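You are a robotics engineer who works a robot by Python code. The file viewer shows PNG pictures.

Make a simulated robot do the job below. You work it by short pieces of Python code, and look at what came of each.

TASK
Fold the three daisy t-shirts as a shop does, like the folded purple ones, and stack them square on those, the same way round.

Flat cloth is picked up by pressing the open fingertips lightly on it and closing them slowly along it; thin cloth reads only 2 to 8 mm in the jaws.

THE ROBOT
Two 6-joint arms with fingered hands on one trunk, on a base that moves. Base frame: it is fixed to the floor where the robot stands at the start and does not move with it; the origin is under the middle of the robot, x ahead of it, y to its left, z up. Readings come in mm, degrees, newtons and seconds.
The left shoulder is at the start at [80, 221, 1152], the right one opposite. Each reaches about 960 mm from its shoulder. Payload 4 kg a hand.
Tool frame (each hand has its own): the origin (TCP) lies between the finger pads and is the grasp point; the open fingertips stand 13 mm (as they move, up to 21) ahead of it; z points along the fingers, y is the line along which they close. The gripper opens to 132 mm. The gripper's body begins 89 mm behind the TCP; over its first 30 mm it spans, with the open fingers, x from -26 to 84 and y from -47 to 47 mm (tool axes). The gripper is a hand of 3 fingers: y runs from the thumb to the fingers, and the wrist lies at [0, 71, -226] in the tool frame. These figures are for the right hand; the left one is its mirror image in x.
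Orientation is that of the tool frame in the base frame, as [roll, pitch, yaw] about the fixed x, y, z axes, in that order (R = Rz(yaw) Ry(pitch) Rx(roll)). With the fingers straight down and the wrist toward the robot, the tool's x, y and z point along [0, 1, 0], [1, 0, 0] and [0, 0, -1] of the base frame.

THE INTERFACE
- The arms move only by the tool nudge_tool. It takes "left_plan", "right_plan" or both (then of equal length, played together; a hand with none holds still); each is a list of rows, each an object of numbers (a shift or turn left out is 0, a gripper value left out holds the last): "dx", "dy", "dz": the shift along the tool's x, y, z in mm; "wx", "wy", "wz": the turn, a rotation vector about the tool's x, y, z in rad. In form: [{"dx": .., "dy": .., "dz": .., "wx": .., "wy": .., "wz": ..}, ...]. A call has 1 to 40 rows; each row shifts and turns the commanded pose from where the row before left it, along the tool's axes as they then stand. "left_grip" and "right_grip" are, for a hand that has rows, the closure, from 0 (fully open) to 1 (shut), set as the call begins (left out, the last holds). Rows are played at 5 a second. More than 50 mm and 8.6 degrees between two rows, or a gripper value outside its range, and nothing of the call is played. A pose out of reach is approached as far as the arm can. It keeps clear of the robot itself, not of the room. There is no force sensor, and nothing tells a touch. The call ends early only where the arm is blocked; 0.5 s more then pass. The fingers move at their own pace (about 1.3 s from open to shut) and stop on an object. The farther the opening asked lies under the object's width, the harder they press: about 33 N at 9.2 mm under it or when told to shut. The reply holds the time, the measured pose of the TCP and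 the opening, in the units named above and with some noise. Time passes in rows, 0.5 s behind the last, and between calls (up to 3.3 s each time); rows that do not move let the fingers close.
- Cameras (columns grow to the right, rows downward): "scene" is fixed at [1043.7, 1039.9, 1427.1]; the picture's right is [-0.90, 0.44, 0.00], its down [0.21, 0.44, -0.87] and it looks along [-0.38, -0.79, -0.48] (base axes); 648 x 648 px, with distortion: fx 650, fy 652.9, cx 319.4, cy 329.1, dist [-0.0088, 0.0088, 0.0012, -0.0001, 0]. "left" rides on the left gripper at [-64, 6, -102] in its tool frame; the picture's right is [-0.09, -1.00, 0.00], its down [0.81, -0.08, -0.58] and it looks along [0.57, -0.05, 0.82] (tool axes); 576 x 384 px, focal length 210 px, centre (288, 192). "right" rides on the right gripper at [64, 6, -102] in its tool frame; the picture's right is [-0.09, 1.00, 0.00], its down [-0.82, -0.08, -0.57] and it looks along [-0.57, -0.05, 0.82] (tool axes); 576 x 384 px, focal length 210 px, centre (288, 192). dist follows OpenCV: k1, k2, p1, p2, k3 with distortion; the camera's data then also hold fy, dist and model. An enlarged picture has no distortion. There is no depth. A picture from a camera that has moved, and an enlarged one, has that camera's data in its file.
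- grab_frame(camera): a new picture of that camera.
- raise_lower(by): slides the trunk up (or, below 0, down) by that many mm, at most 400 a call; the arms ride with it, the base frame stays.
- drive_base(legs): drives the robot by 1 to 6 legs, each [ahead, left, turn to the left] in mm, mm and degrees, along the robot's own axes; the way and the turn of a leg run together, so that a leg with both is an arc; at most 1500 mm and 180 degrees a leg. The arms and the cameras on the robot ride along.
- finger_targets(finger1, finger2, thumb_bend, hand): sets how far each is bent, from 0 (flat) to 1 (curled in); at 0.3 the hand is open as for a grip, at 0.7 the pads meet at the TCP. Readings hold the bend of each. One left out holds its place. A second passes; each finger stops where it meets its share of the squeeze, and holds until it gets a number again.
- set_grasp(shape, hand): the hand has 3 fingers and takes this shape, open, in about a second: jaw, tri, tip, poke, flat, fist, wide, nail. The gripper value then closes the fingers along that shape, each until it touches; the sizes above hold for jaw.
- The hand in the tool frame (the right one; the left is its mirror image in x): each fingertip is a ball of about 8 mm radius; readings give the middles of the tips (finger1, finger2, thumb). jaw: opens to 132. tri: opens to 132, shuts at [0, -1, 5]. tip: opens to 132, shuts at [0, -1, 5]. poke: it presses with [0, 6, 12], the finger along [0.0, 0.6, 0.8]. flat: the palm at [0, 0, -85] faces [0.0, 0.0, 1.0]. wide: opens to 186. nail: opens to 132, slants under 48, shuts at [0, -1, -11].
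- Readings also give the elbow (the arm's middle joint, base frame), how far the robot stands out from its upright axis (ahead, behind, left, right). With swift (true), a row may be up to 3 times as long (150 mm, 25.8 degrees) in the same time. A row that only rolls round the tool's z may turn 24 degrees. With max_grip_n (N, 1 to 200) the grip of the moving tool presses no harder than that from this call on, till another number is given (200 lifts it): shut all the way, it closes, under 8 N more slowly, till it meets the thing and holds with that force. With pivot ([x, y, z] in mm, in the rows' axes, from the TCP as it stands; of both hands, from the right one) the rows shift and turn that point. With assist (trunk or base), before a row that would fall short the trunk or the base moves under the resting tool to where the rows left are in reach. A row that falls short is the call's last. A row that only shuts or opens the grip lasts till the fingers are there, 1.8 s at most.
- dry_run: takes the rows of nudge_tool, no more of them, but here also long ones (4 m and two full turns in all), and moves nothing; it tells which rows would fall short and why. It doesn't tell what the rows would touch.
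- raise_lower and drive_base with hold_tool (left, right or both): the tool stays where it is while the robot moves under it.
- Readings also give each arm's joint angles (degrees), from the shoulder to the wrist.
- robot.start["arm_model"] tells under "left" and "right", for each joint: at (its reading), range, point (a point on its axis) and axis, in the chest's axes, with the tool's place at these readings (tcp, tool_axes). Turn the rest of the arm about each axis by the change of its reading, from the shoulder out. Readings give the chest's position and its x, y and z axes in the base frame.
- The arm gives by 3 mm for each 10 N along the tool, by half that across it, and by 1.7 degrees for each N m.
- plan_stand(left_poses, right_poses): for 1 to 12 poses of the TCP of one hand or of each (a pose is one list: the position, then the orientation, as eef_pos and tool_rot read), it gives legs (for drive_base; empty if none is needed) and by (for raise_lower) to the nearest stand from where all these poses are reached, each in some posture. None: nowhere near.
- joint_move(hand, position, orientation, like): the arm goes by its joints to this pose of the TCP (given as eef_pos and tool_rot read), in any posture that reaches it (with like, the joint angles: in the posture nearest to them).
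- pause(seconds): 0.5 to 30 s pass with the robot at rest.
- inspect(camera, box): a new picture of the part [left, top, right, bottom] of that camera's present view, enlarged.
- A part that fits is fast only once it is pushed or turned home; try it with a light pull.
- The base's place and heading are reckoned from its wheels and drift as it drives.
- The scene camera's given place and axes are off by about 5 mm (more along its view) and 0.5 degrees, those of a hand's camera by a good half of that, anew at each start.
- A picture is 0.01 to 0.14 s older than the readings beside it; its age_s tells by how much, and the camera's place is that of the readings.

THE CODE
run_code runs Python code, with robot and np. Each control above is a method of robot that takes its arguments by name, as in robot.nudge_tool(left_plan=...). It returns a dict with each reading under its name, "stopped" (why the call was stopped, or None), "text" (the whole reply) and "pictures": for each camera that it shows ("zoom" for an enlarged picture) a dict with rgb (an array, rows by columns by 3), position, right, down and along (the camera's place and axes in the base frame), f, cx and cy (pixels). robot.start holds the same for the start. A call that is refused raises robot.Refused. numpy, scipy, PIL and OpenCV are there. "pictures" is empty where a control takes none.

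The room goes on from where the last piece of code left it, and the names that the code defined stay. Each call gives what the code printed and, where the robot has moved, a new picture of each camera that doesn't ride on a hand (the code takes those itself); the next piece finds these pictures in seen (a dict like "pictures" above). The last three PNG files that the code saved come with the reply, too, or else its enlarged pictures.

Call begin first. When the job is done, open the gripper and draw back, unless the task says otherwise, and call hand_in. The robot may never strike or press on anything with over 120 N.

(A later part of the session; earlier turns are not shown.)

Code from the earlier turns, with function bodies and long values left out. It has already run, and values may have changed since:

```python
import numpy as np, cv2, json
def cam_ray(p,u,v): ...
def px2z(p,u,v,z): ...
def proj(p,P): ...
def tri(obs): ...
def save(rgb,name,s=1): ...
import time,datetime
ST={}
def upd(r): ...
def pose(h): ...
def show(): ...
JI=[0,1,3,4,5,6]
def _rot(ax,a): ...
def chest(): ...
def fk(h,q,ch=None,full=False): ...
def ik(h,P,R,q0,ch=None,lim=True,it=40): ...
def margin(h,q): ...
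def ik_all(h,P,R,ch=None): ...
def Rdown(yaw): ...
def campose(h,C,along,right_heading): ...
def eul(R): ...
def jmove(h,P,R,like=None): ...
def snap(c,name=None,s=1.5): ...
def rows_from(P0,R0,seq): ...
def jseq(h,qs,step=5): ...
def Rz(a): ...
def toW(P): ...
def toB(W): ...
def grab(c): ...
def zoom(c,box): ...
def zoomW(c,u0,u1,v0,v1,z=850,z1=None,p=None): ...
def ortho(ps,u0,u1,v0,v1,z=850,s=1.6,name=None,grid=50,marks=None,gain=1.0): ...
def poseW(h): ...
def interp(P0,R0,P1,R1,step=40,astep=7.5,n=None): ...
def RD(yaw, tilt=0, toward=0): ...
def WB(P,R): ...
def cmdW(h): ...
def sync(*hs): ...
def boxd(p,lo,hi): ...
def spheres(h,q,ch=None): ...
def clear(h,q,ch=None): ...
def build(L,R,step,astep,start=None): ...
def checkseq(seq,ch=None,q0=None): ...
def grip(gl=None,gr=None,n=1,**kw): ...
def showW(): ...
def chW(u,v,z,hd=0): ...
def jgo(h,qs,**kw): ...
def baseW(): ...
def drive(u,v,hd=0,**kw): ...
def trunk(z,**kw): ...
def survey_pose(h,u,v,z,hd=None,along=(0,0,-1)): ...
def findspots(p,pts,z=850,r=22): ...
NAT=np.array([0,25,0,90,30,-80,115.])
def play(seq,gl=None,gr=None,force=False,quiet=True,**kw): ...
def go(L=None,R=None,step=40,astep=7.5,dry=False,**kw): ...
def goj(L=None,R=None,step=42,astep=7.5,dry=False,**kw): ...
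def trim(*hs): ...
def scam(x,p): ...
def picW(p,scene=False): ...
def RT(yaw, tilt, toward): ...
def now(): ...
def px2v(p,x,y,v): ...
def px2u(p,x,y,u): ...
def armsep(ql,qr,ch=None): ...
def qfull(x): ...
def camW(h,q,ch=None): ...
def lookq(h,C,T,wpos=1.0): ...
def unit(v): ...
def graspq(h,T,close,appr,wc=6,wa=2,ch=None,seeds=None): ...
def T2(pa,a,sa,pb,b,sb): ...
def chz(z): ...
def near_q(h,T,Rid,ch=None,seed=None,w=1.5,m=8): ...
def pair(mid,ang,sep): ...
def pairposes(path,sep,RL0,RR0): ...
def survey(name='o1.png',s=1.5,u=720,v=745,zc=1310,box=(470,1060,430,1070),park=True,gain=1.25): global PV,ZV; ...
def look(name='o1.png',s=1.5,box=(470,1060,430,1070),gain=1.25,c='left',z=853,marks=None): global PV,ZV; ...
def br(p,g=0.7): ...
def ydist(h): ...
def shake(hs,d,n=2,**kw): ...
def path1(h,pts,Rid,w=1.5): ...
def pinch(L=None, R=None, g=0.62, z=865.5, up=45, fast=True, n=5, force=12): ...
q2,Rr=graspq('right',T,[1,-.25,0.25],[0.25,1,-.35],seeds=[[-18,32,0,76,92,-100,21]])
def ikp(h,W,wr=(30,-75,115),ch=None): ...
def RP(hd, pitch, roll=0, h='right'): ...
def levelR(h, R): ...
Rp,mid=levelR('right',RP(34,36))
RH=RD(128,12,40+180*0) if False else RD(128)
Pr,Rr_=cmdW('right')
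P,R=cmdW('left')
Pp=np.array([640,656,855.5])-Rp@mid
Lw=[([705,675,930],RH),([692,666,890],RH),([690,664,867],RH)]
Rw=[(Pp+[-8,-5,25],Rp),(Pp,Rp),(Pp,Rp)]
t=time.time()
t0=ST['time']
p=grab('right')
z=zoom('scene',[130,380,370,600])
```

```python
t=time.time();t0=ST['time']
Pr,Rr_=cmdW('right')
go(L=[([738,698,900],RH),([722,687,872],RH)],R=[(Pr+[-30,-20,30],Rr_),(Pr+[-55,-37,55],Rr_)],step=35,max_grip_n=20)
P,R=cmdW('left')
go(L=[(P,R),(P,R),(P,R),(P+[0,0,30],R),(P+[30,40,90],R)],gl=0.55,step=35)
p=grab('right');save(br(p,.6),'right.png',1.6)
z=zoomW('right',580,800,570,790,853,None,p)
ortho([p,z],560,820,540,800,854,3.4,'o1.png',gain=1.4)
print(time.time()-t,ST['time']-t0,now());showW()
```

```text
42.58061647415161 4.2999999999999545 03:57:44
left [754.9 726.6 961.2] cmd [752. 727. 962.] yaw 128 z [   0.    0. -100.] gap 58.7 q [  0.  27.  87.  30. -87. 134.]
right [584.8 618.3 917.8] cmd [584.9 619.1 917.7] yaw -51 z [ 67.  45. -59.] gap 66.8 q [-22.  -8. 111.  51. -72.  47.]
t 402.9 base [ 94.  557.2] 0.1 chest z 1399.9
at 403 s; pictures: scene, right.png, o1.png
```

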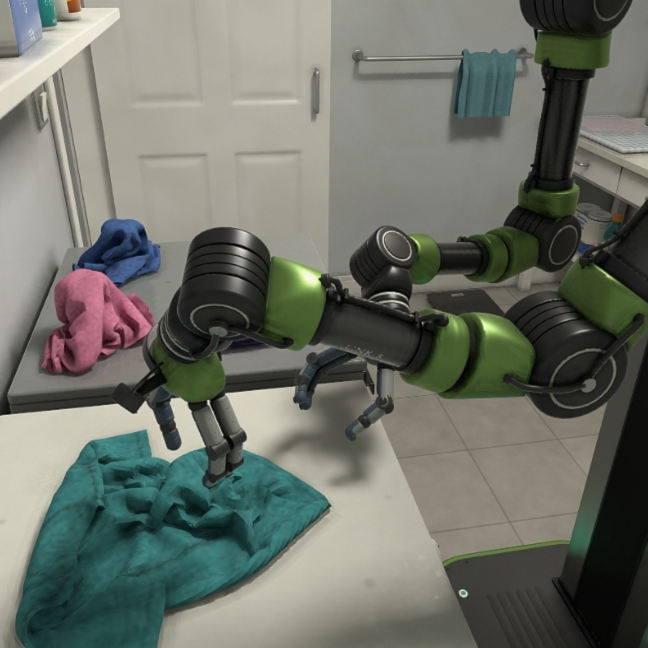

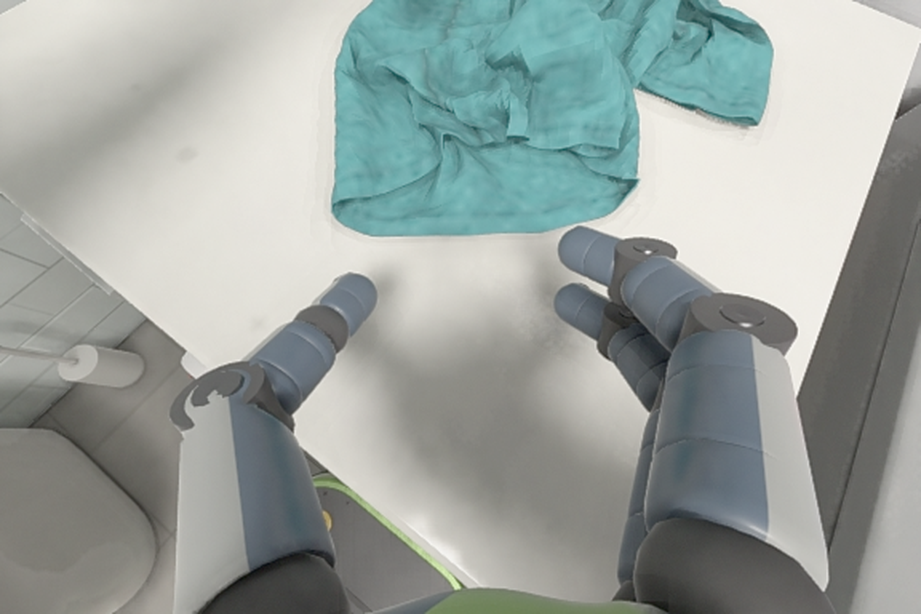

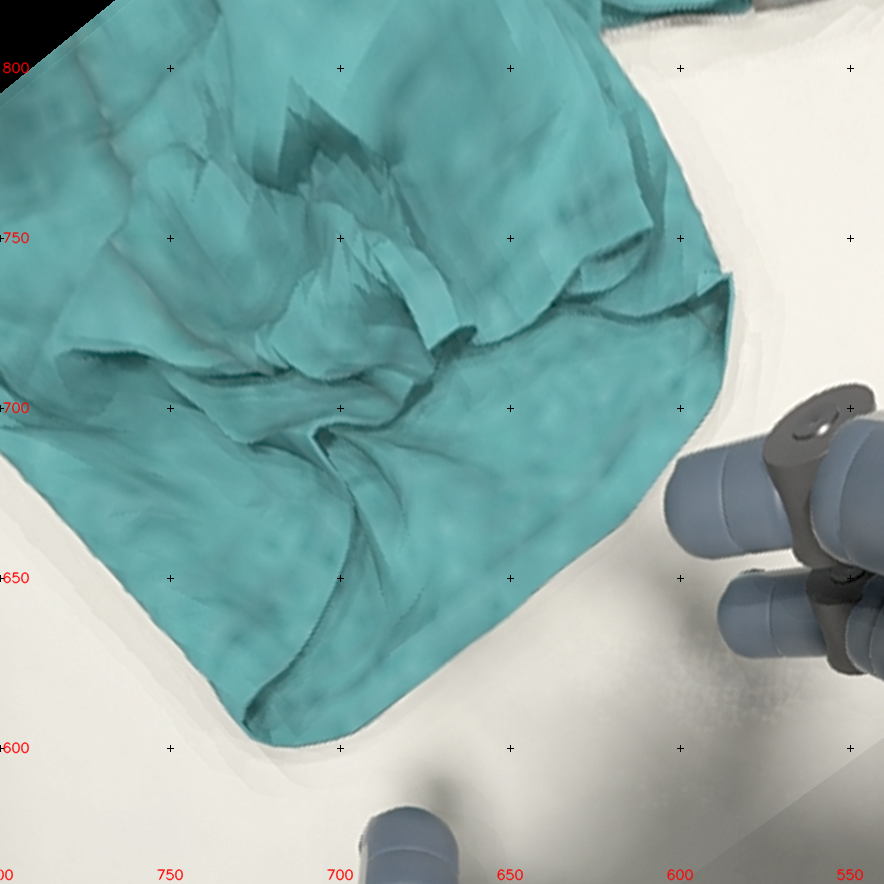

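```python
for yawP in(-145,-130):
  qr,e=ik('right',*WB([677,652,865],RD(yawP)),NAT);print('P',yawP,np.round(qr),round(e,3))
  for yaw,tilt,tw in((128,25,-142),(120,30,-110),(140,30,-100),(150,30,-120),(110,30,-80),(150,40,-100)):
    s=''
    for H in([728,693,868],[800,735,868],[880,760,868]):
        ql,e=ik('left',*WB(H,RD(yaw,tilt,tw)),NAT);s+=' %s %.3f'%(np.round(ql[JI]),e)
        if H[0]==728: s+=str(armsep(ql,qr))
    print('  ',yaw,tilt,tw,s)
```

```text
P -145 [-31.  23.   0.  77.   3. -60. 172.] 0.075
   128 25 -142  [  3.  35.  54.  46. -83. 131.] 0.000(2, 'hand/hand') [  6.  63.   2.  49. -69. 111.] 0.080 [  7.  65.   2.  44. -70. 114.] 0.334
   120 30 -110  [  8.  30.  57.  63. -83. 116.] 0.000(5, 'thumb/thumb') [ 10.  60.   2.  66. -75.  91.] 0.058 [ 11.  63.   2.  63. -75.  95.] 0.300
   140 30 -100  [  7.  23.  69.  57. -72. 134.] 0.000(5, 'hand/hand') [ 10.  40.  41.  61. -68. 122.] 0.000 [ 11.  62.   2.  66. -59. 107.] 0.180
   150 30 -120  [  5.  28.  64.  45. -74. 150.] 0.000(11, 'hand/hand') [  8.  48.  28.  50. -65. 136.] 0.000 [  9.  64.   2.  50. -57. 129.] 0.243
   110 30 -80  [  9.  22.  67.  70. -83.  98.] 0.000(-14, 'thumb/thumb') [ 12.  41.  36.  71. -81.  85.] 0.000 [ 13.  60.   2.  72. -76.  71.] 0.195
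   150 40 -100  [  9.  24.  65.  62. -69. 142.] 0.000(18, 'tip/thumb') [ 12.  44.  31.  68. -65. 126.] 0.000 [ 13.  60.   2.  70. -59. 116.] 0.212
P -130 [-29.  23.   0.  76.  15. -62. 157.] 0.0
   128 25 -142  [  3.  35.  54.  46. -83. 131.] 0.000(3, 'hand/hand') [  6.  63.   2.  49. -69. 111.] 0.080 [  7.  65.   2.  44. -70. 114.] 0.334
   120 30 -110  [  8.  30.  57.  63. -83. 116.] 0.000(8, 'hand/hand') [ 10.  60.   2.  66. -75.  91.] 0.058 [ 11.  63.   2.  63. -75.  95.] 0.300
   140 30 -100  [  7.  23.  69.  57. -72. 134.] 0.000(5, 'hand/hand') [ 10.  40.  41.  61. -68. 122.] 0.000 [ 11.  62.   2.  66. -59. 107.] 0.180
   150 30 -120  [  5.  28.  64.  45. -74. 150.] 0.000(8, 'fing/thumb') [  8.  48.  28.  50. -65. 136.] 0.000 [  9.  64.   2.  50. -57. 129.] 0.243
   110 30 -80  [  9.  22.  67.  70. -83.  98.] 0.000(-8, 'thumb/thumb') [ 12.  41.  36.  71. -81.  85.] 0.000 [ 13.  60.   2.  72. -76.  71.] 0.195
   150 40 -100  [  9.  24.  65.  62. -69. 142.] 0.000(19, 'tip/thumb') [ 12.  44.  31.  68. -65. 126.] 0.000 [ 13.  60.   2.  70. -59. 116.] 0.212
at 403 s; pictures: none, as the robot has not moved
```

```python
def lowtip(h,R,f=None):
    f=np.array(f if f is not None else ST[h+'_fingertips']);w=(R@f.T).T;return w[np.argmin(w[:,2])]
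t=time.time();t0=ST['time']
RPn=RD(-130);RHs=RD(150,35,-105)
go(L=([760,740,960],RHs),gl=0.86,step=45)
pinch(R=(676,650,RPn,865),g=0.75,up=50,n=3,force=25)
go(R=([668,645,870],RPn))
Ht=np.array([722,690,860.5])-lowtip('left',RHs)
go(L=[(Ht+[0,0,40],RHs),(Ht,RHs)],step=[40,14]);print(poseW('left')[0]-Ht,ST['left_fingertips'])
go(R=([595,603,872],RPn),step=14)
print(poseW('left')[0]-Ht,poseW('right')[0],ydist('right'))
p=grab('left');save(br(p,.6),'left.png',1.6)
p=grab('right');save(br(p,.6),'right.png',1.6)
print(time.time()-t,ST['time']-t0,now());showW()
```

```text
right [676.1 651.4 865.9] [19.7 22. ] 4.1
[ 3.2  0.5 -0.3] [[-11.9, 16.8, 4.9], [12.0, 18.2, 4.5], [-0.3, -18.1, 3.7]]
[ 1.6  0.2 -1.1] [595.9 603.6 873.7] [10.3 12.1]
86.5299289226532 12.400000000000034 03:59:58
left [733.6 676.9 872.5] cmd [732.1 676.8 873.6] yaw 153 z [-15. -55. -82.] gap 19.2 q [  6.  24.  68.  54. -69. 148.]
right [595.9 603.6 873.7] cmd [595. 603. 872.] yaw -130 z [   0.    1. -100.] gap 0.0 q [-29.   8.  99.  14. -69. 159.]
t 415.3 base [ 94.  557.2] 0.1 chest z 1401.0
at 416 s; pictures: scene, left.png, right.png
```

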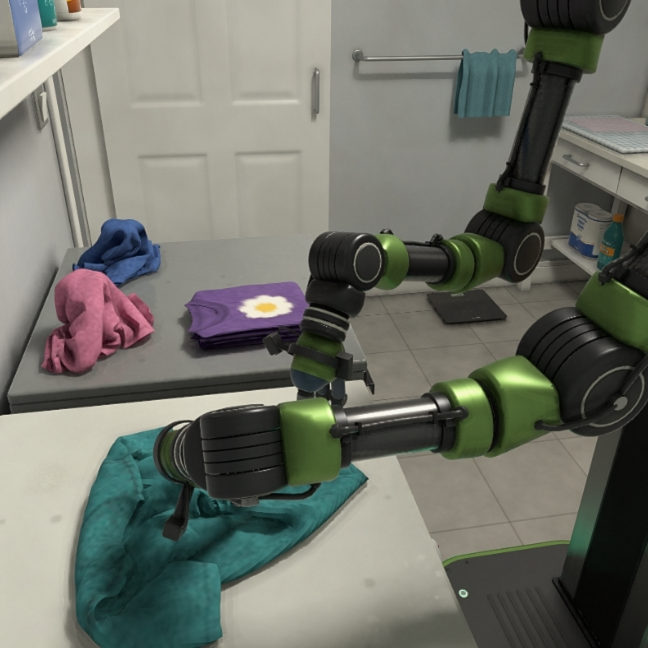

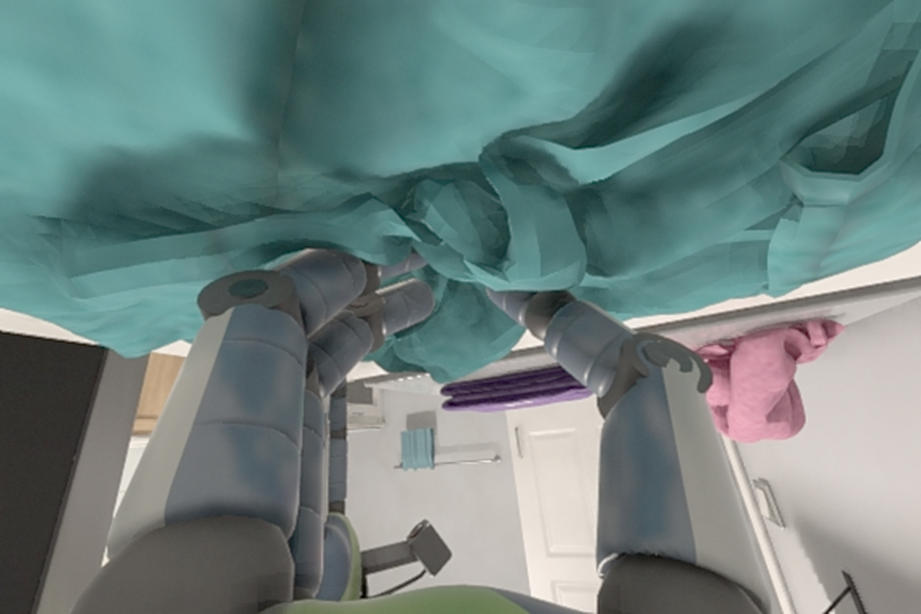

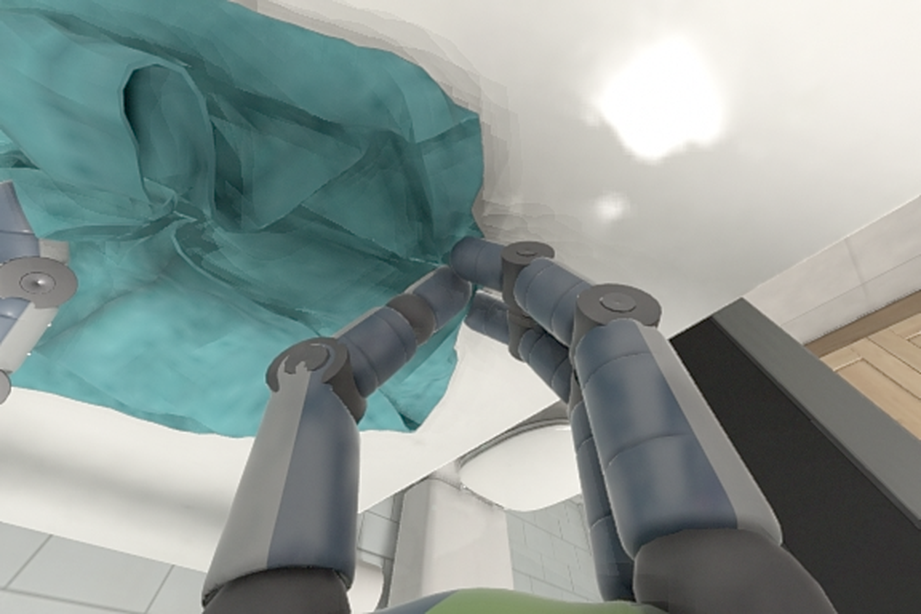

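```python
t=time.time();t0=ST['time']
P,R=cmdW('left')
go(L=(P+[10,10,70],R),step=35)
ql=lookq('left',[720,720,1080],[670,660,855],1.5);print(np.round(ql),armsep(ql,ST['right_joint angles']))
goj(L=ql,gl=0.0,step=48,astep=8.3)
p=grab('left');z=zoomW('left',580,780,560,780,853,None,p);save(br(z,.6),'z1.png',1.7)
ortho([p,z],540,900,500,880,854,2.4,'o1.png',gain=1.4)
print(time.time()-t,ST['time']-t0,now());showW()
```

```text
[ -3.  14.   0. 106.  38. -89. 123.] (28, 'hand/hand')
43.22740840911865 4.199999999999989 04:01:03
left [685.  683.4 970.8] cmd [681.9 682.5 971.7] yaw 112 z [ 18.  -6. -98.] gap 131.0 q [ -3.  14. 106.  38. -89. 123.]
right [595.7 603.  874.1] cmd [595. 603. 872.] yaw -130 z [  -0.    0. -100.] gap 0.0 q [-29.   8.  99.  14. -69. 159.]
t 419.5 base [ 94.  557.2] 0.1 chest z 1401.0
at 419 s; pictures: scene, z1.png, o1.png
```

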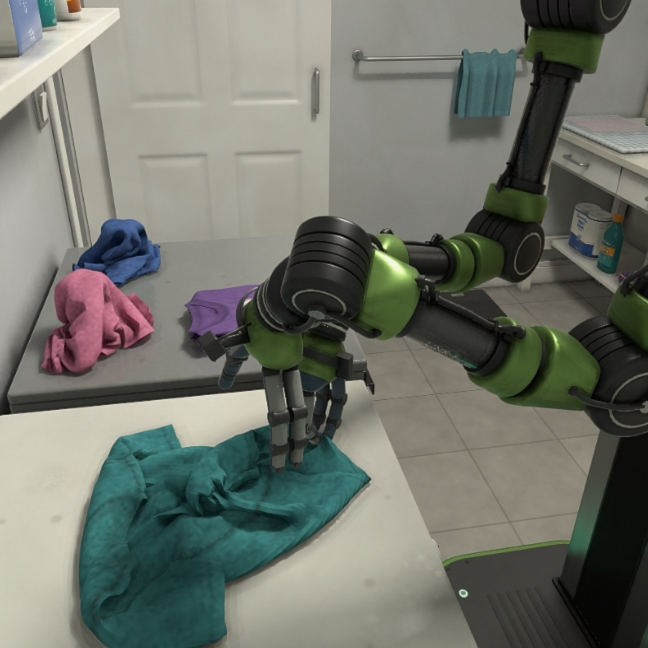

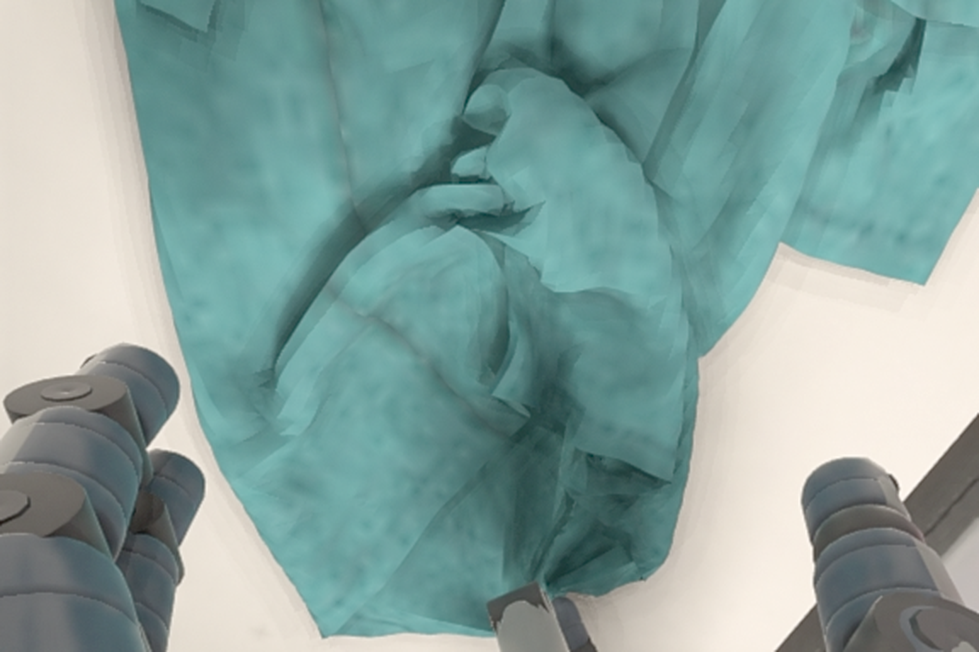

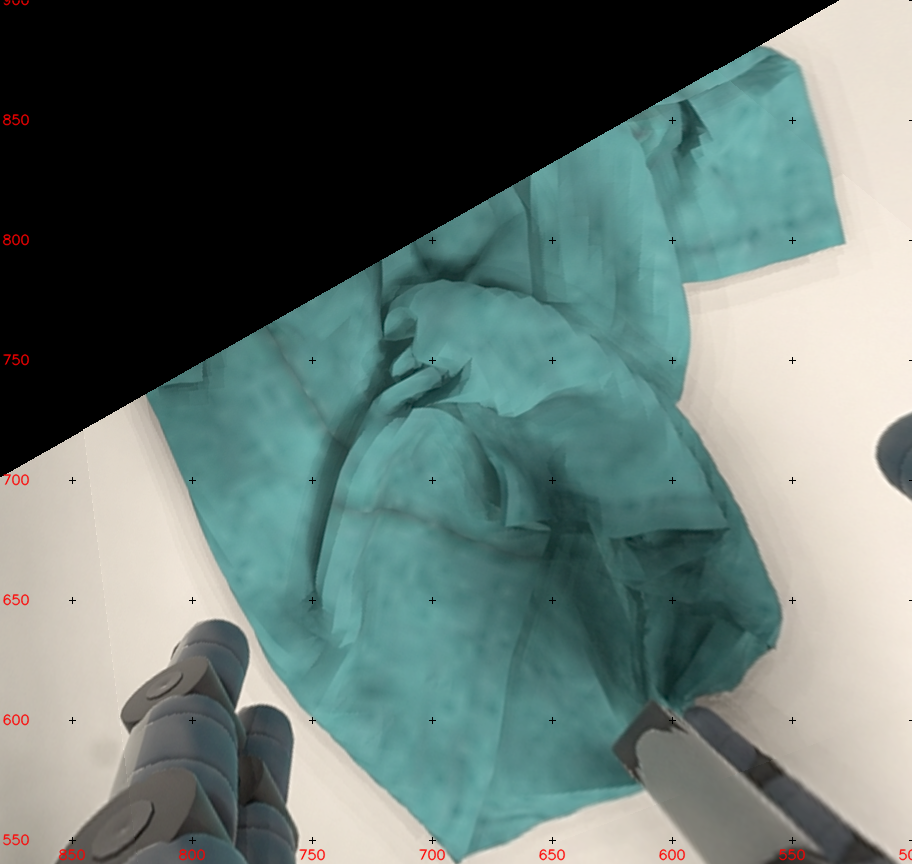

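```python
t=time.time();t0=ST['time']
RHv=RD(122,6,-148)
go(L=[([690,658,915],RHv),([688,656,864.5],RHv)],gl=0.7,step=[40,16],quiet=False);print(poseW('left')[0],armsep(ST['left_joint angles'],ST['right_joint angles']))
go(L=([785,708,864.5],RHv),step=14);print(poseW('left')[0],poseW('right')[0],ydist('right'))
p=grab('left');save(br(p,.6),'left.png',1.6)
p=grab('right');save(br(p,.6),'right.png',1.6)
print(time.time()-t,ST['time']-t0,now());showW()
```

```text
check True {'left': {'n': 7, 'err': 0.0, 'margin': (27, 0), 'clear': (49, 'fing/tops'), 'q': [-6, 19, 0, 83, 34, -80, 130]}}
[690.1 654.6 865.8] (6, 'hand/hand')
[786.3 706.2 866.2] [596.7 603.1 873.7] [10.3 12.1]
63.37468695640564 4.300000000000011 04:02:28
left [786.3 706.2 866.2] cmd [785.  708.  864.5] yaw 122 z [ -9.  -5. -99.] gap 21.5 q [ -0.  36.  56.  37. -76. 120.]
right [596.7 603.1 873.7] cmd [595. 603. 872.] yaw -130 z [   0.    1. -100.] gap 0.0 q [-29.   8.  99.  14. -69. 159.]
t 423.8 base [ 94.1 557.2] 0.1 chest z 1399.3
at 425 s; pictures: scene, left.png, right.png
```

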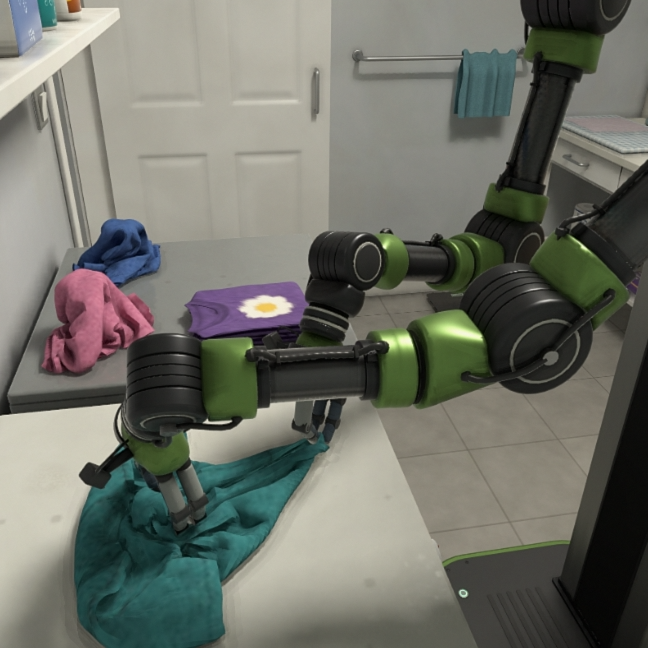

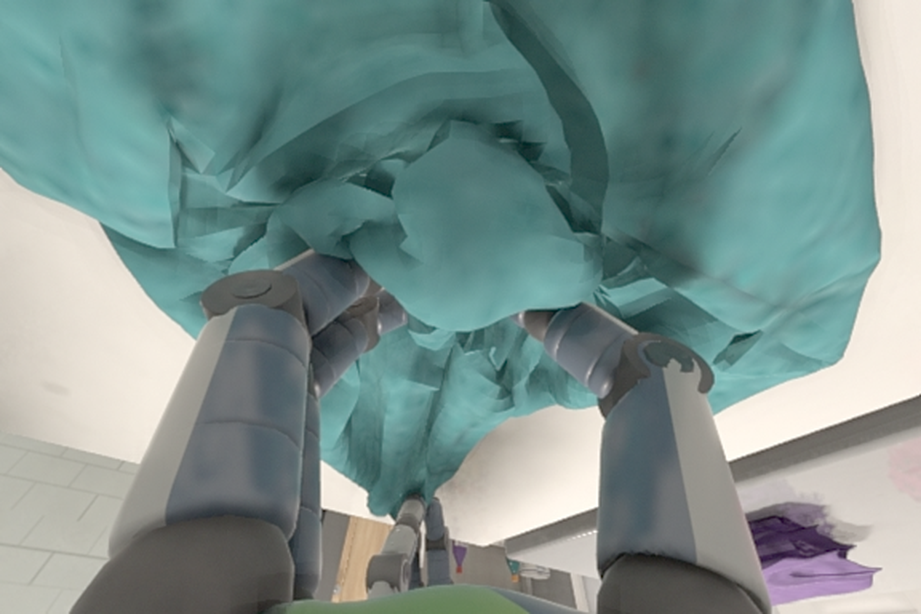

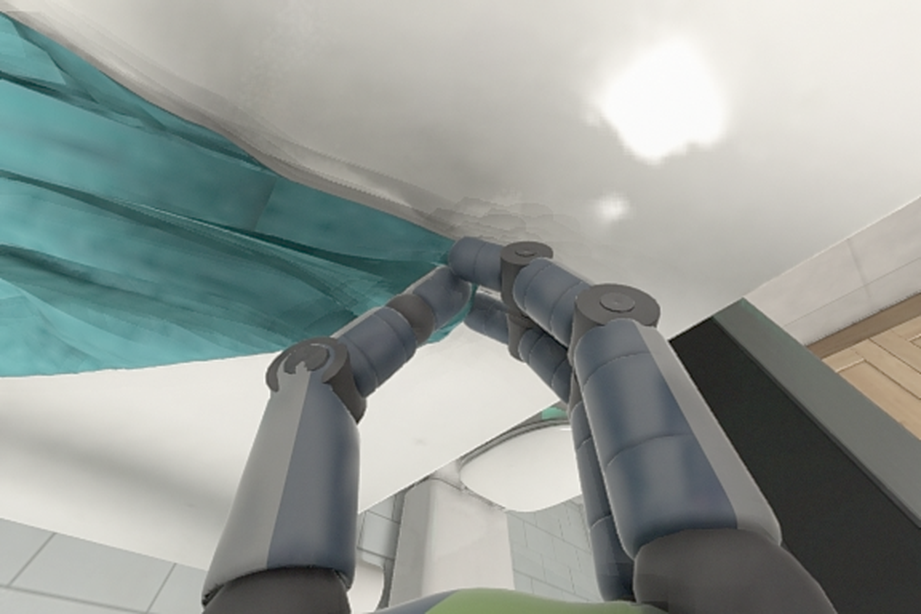

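```python
t=time.time();t0=ST['time']
P,R=cmdW('right')
go(R=[(P+[12,7,-3],R),(P+[12,7,-3],R),(P+[12,7,-3],R),(P+[12,7,30],R),(P+[0,0,90],R)],gr=0.6,step=35)
qr=lookq('right',[640,590,1060],[700,660,855],1.5);print(np.round(qr),armsep(ST['left_joint angles'],qr),toW(fk('right',qr)[0]))
goj(R=qr,gr=0.0,step=48,astep=8.3)
p=grab('right');z=zoomW('right',580,800,580,760,853,None,p);save(br(z,.6),'z1.png',1.7)
ortho([p,z],560,860,540,820,858,3,'o1.png',gain=1.4)
print(time.time()-t,ST['time']-t0,now());showW()
```

```text
[-29.   1.   0. 107.  33. -47. 105.] (69, 'fore/hand') [658.3 630.1 948.1]
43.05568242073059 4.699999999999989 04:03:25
left [788.3 707.9 866.4] cmd [785.  708.  864.5] yaw 122 z [  -8.   -5. -100.] gap 21.5 q [ -0.  36.  56.  37. -75. 120.]
right [658.7 628.5 948. ] cmd [658.3 630.1 948.1] yaw -94 z [ 65.  19. -74.] gap 130.8 q [-28.   0. 107.  34. -47. 105.]
t 428.5 base [ 94.  557.2] 0.1 chest z 1399.4
at 428 s; pictures: scene, z1.png, o1.png
```

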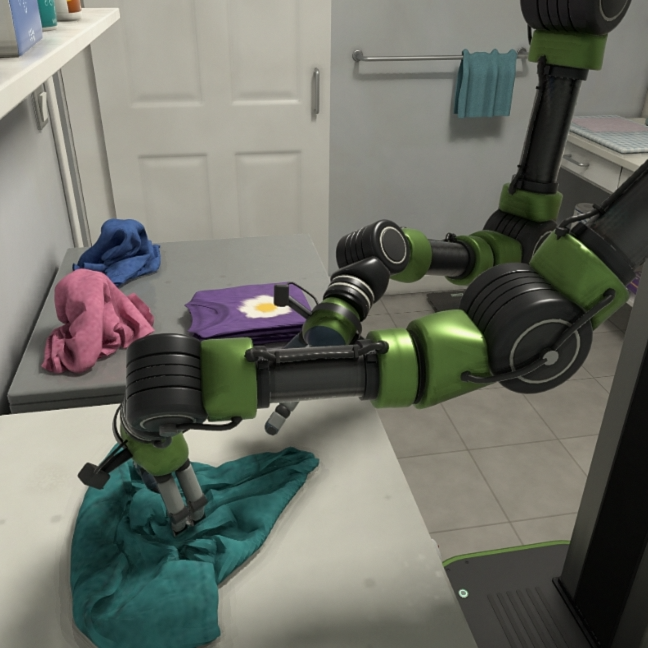

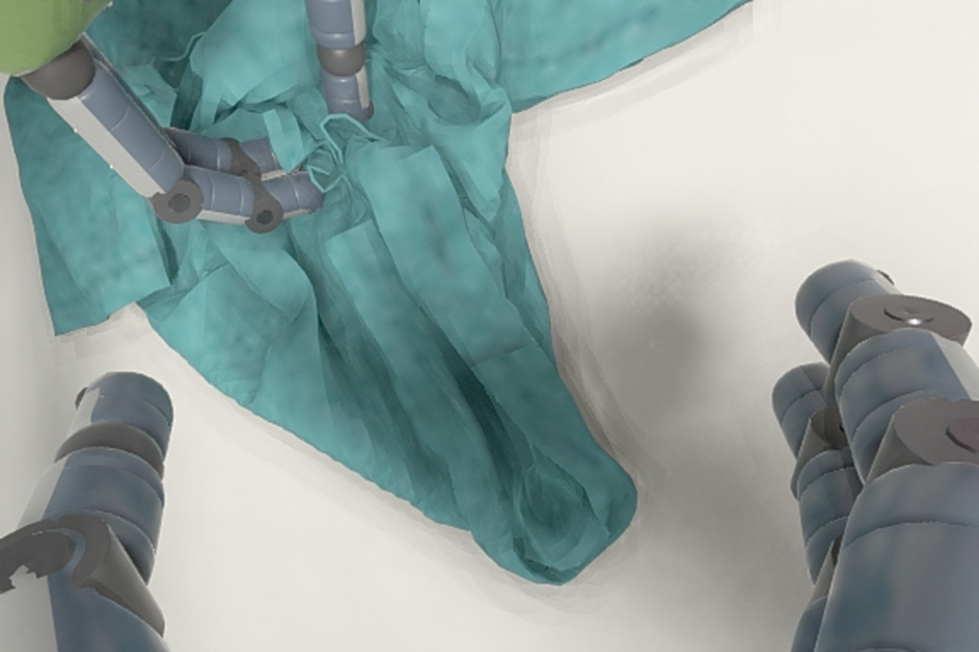

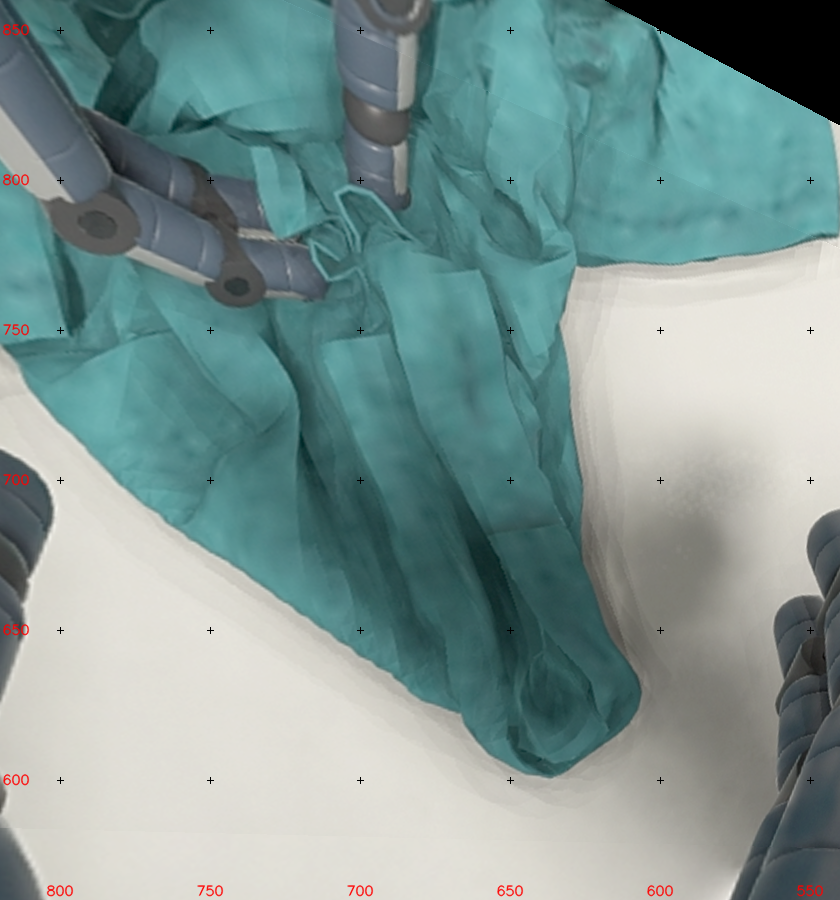

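```python
import inspect as _i
print(now()); showW()
pr=grab('right'); pl=grab('left'); ps=grab('scene')
save(pr['rgb'],'a.png',2); save(pl['rgb'],'b.png',2); save(ps['rgb'],'c.png',1.5)
```

```text
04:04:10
left [788.3 707.9 866.4] cmd [785.  708.  864.5] yaw 122 z [  -8.   -5. -100.] gap 21.5 q [ -0.  36.  56.  37. -75. 120.]
right [658.7 628.5 948. ] cmd [658.3 630.1 948.1] yaw -94 z [ 65.  19. -74.] gap 130.8 q [-28.   0. 107.  34. -47. 105.]
t 428.5 base [ 94.  557.2] 0.1 chest z 1399.4
at 428 s; pictures: a.png, b.png, c.png
```

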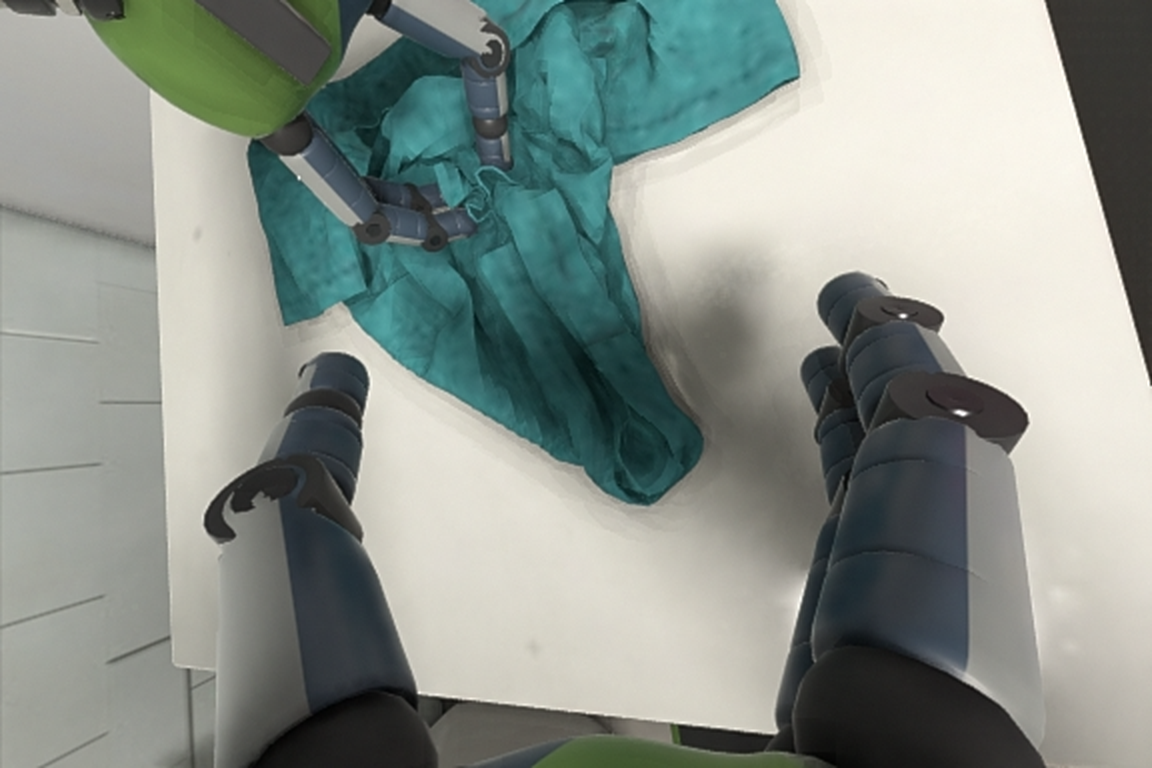

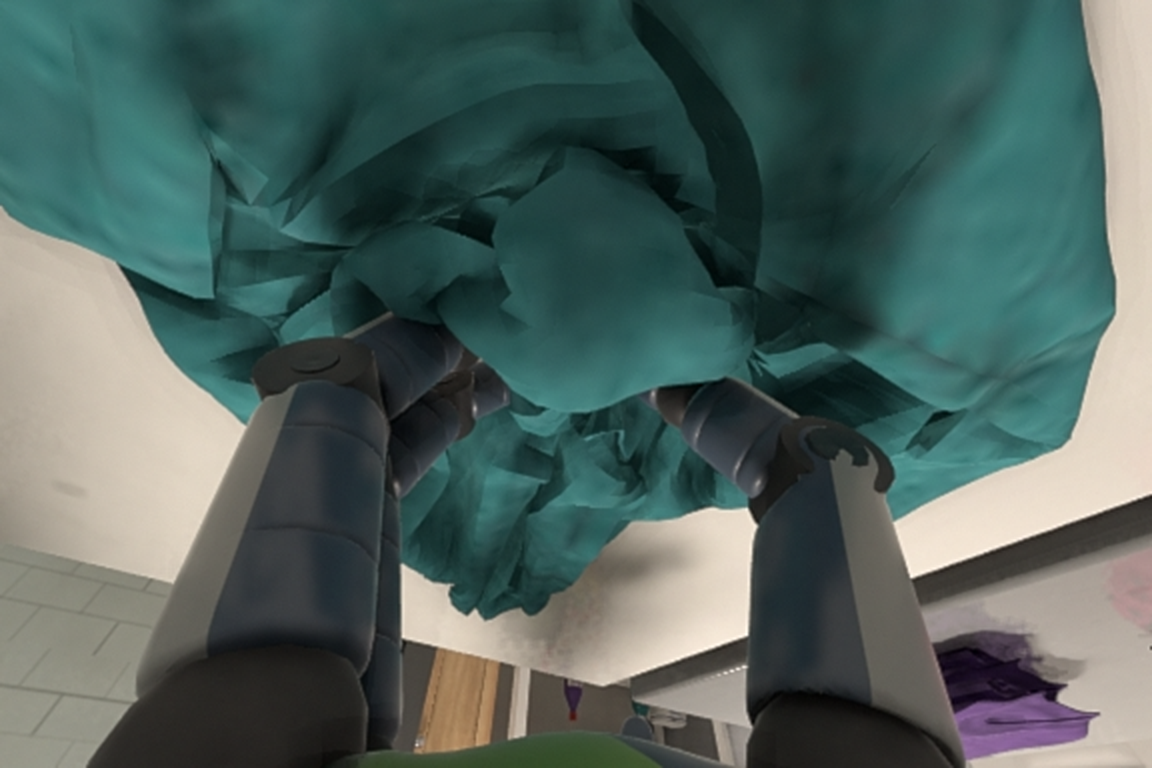

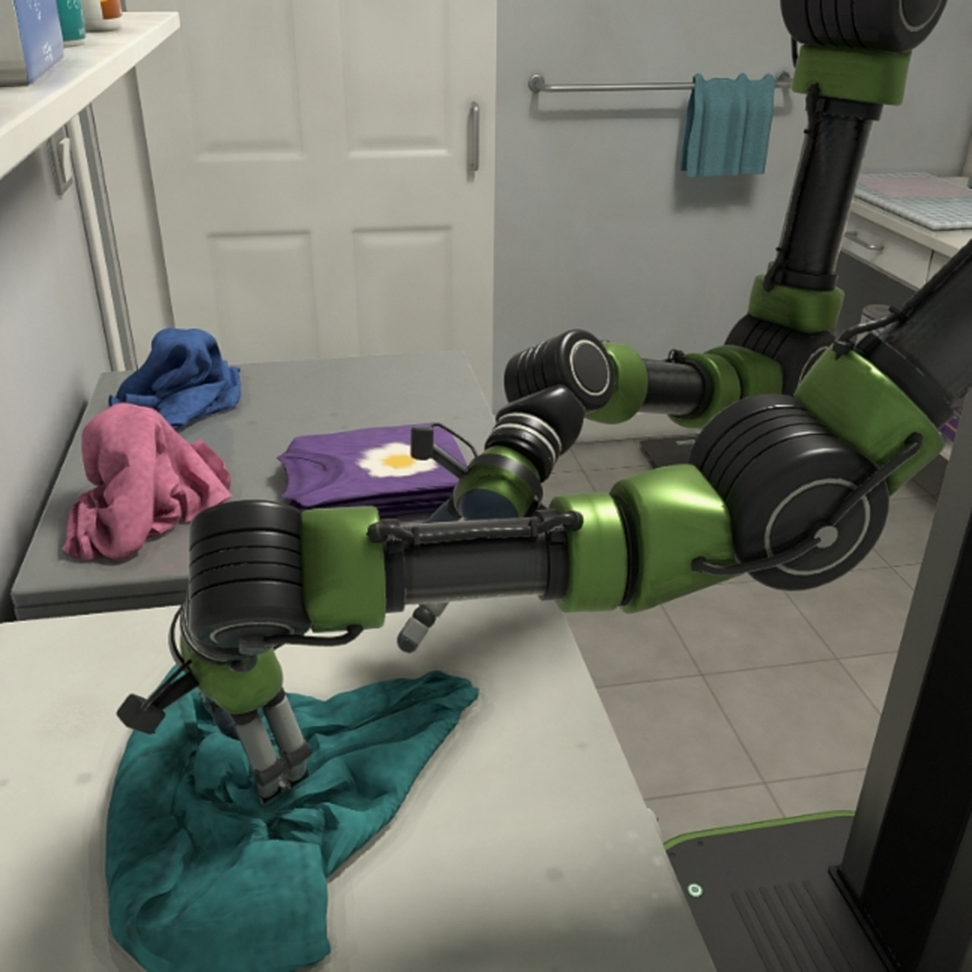

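```python
z1=zoom('right',[190,50,370,260]); save(br(z1,1.5) if False else np.clip(z1['rgb'].astype(float)*1.5,0,255).astype(np.uint8),'a.png',1.3)
ortho([z1],590,850,590,800,z=858,s=4,name='o1.png',grid=25,gain=1.5)
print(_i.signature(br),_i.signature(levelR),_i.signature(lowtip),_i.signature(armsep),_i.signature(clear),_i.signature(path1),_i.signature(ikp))
```

```text
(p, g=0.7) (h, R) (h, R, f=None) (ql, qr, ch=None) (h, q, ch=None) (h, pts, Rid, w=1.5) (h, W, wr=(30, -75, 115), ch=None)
at 428 s; pictures: a.png, o1.png
```

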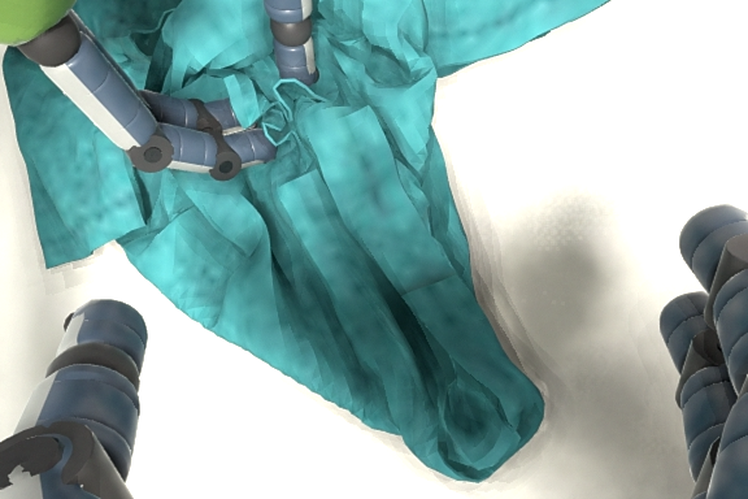

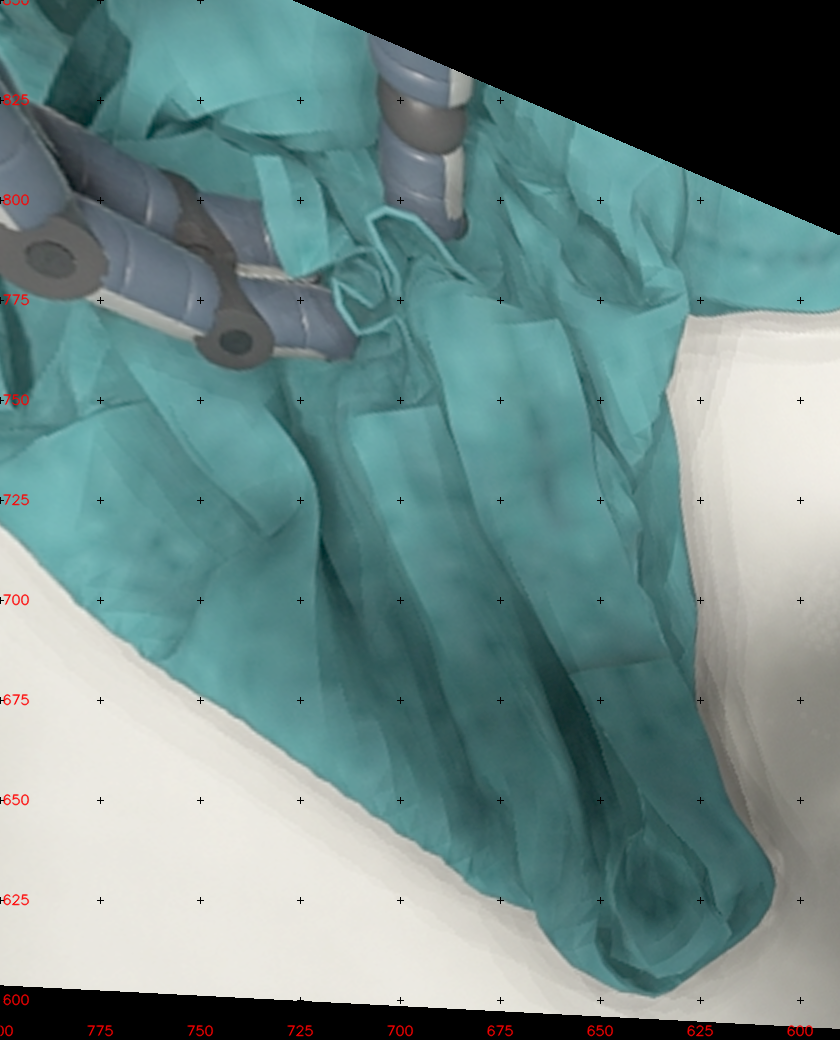

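```python
Rr=levelR('right',RD(-70,24,25)); print(lowtip('right',Rr)); print(Rr)
print({k:v for k,v in ST.items() if 'tip' in k or 'finger' in k})
go(R=[((690,680,930),Rr),((715,694,895),Rr)],gr=0.9)
showW()
pr=grab('right'); save(br(pr,0.7),'a.png',2)
```

```text
Traceback (most recent call last):
  File "code101", line 1, in <module>
    Rr=levelR('right',RD(-70,24,25)); print(lowtip('right',Rr)); print(Rr)
                                            ~~~~~~^^^^^^^^^^^^
  File "code95", line 3, in lowtip
    f=np.array(f if f is not None else ST[h+'_fingertips']);w=(R@f.T).T;return w[np.argmin(w[:,2])]
                                                               ~^~~~
ValueError: setting an array element with a sequence. The requested array has an inhomogeneous shape after 2 dimensions. The detected shape was (2, 3) + inhomogeneous part.
at 428 s; pictures: none, as the robot has not moved
```

```python
print(levelR('right',RD(-70,24,25)))
print(list(ST.keys()))
print(ST['right_fingertips'],ST['left_fingertips'])
```

```text
(array([[ 0.8,  0.5,  0.4],
       [ 0.5, -0.9,  0.2],
       [ 0.4,  0. , -0.9]]), array([-6.2, -0.9,  4.3]))
['stopped', 'time', 'left_eef_pos', 'left_tool_rot', 'left_finger_gap', 'left_shape', 'left_bend', 'left_fingertips', 'left_joint angles', 'left_elbow', 'right_eef_pos', 'right_tool_rot', 'right_finger_gap', 'right_shape', 'right_bend', 'right_fingertips', 'right_joint angles', 'right_elbow', 'trunk travel left (down, up)', 'robot x, y, heading', 'stands out', 'chest position', 'chest axes', "right joints allow a turn about the tool's z of", "left joints allow a turn about the tool's z of"]
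[[13.2, 73.7, 5.5], [-12.4, 73.7, 4.7], [0.1, -75.6, 3.9]] [[-11.9, 16.1, 3.9], [11.9, 19.4, 5.6], [0.7, -18.2, 2.3]]
at 428 s; pictures: none, as the robot has not moved
```

```python
Rr=RD(-68,20,25)
go(R=[((690,680,930),Rr),((716,694,897),Rr)],gr=0.9)
showW(); print(ST['right_fingertips'])
pr=grab('right'); save(br(pr,0.7),'a.png',2)
ortho([pr],640,820,610,790,z=862,s=4,name='o1.png',grid=25,gain=1.5)
```

```text
left [788.3 708.  866.4] cmd [785.  708.  864.5] yaw 122 z [  -8.   -5. -100.] gap 21.5 q [ -0.  36.  56.  37. -75. 120.]
right [717.2 693.3 897. ] cmd [716. 694. 897.] yaw -68 z [ 31.  14. -94.] gap 16.0 q [-27.  29.  70.  40. -78.  87.]
t 430.6 base [ 94.  557.2] 0.1 chest z 1399.9
[[11.6, 14.3, 3.6], [-12.8, 15.6, 4.8], [-0.6, -14.4, 3.1]]
at 431 s; pictures: scene, a.png, o1.png
```

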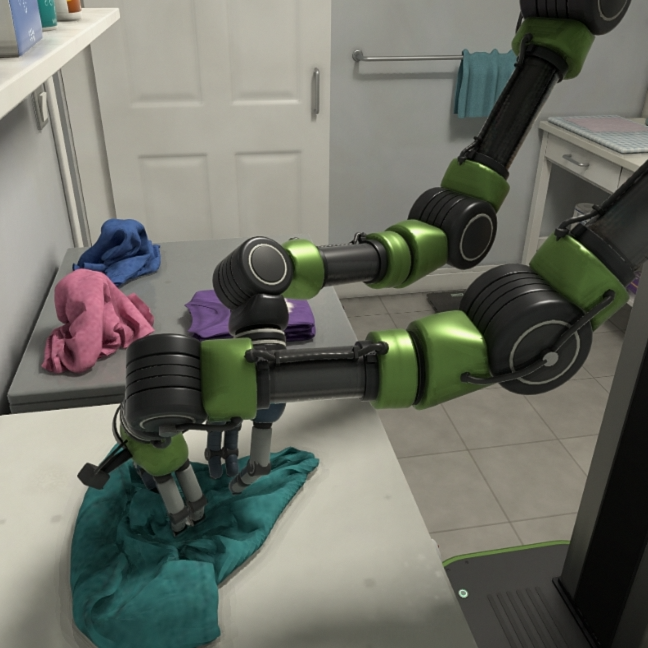

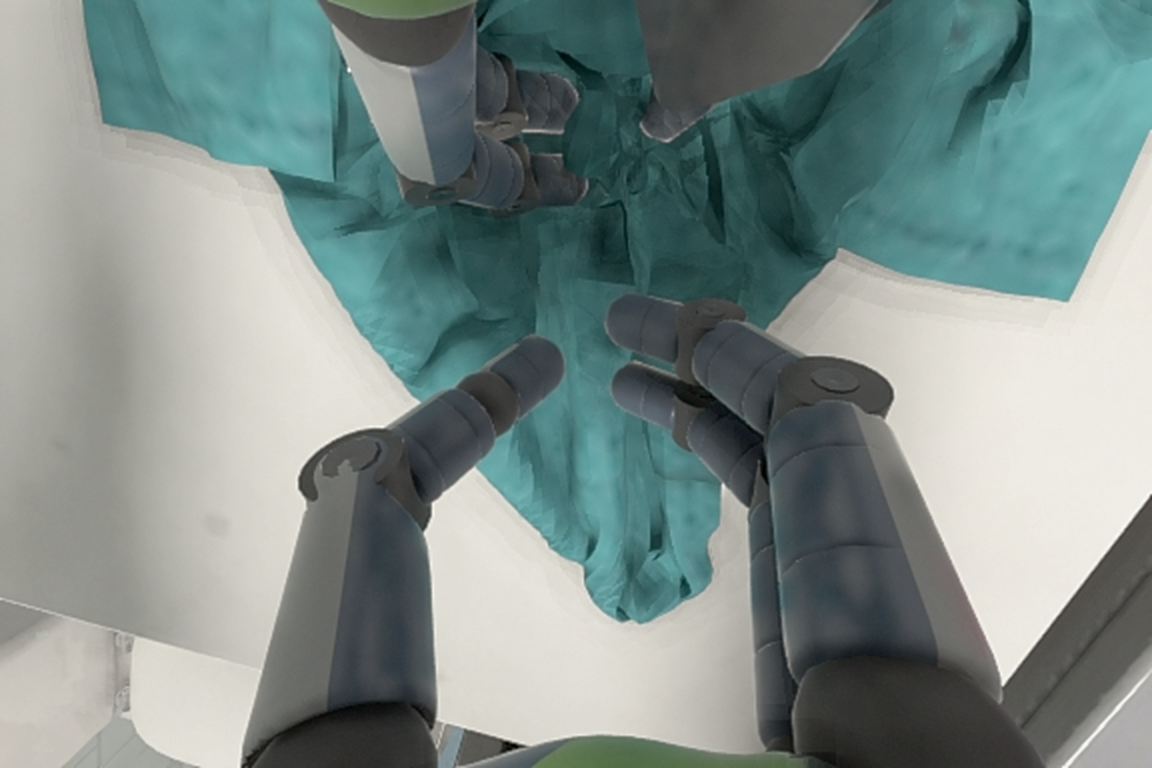

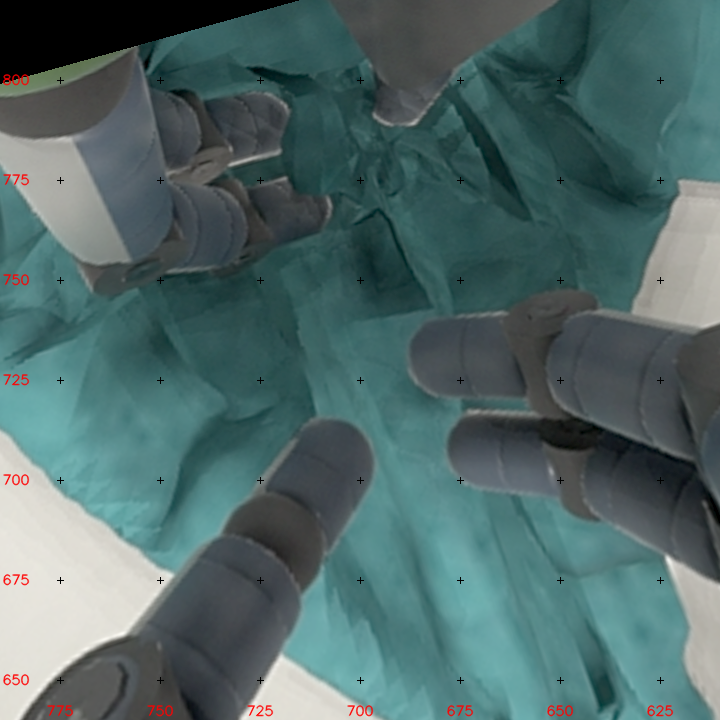

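```python
def Rx_(a):
    c,s=np.cos(a),np.sin(a); return np.array([[1,0,0],[0,c,-s],[0,s,c]])
def levelX(h,R,half=21):
    f=np.array([[12,half,4.5],[-12,half,4.5],[0,-half,3.2]])
    lo=f[np.argmin((R@f[:2].T)[2])]
    best=min(np.radians(np.arange(-25,25,.25)),key=lambda a:abs((R@Rx_(a)@(lo-f[2]))[2]))
    Rn=R@Rx_(best); dep=-(Rn@lo)[2]+8
    return Rn,dep
Rr2,dep=levelX('right',Rr,22); print(dep)
zc=851+dep+1.2   # bare-table contact
go(R=[((718,699,zc+7),Rr2)],gr=0.95,step=15)
grip(gr=0.76,n=1)
go(R=[((718,699,zc+1.2),Rr2)],step=10)
pr=grab('right'); save(br(pr,0.7),'a.png',2)
grip(gr=1.0,n=4,max_grip_n=20)
showW(); print(ydist('right'),now())
pr=grab('right'); save(br(pr,0.7),'b.png',2)
```

```text
13.626466405923829
left [788.3 708.1 866.4] cmd [785.  708.  864.5] yaw 122 z [  -8.   -5. -100.] gap 21.7 q [ -0.  36.  56.  37. -75. 120.]
right [719.5 699.2 869.3] cmd [718. 699. 867.] yaw -71 z [ 37.   0. -93.] gap 0.1 q [-31.  30.  65.  30. -72.  90.]
t 435.3 base [ 94.  557.2] 0.1 chest z 1399.9
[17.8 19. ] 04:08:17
at 436 s; pictures: scene, a.png, b.png
```

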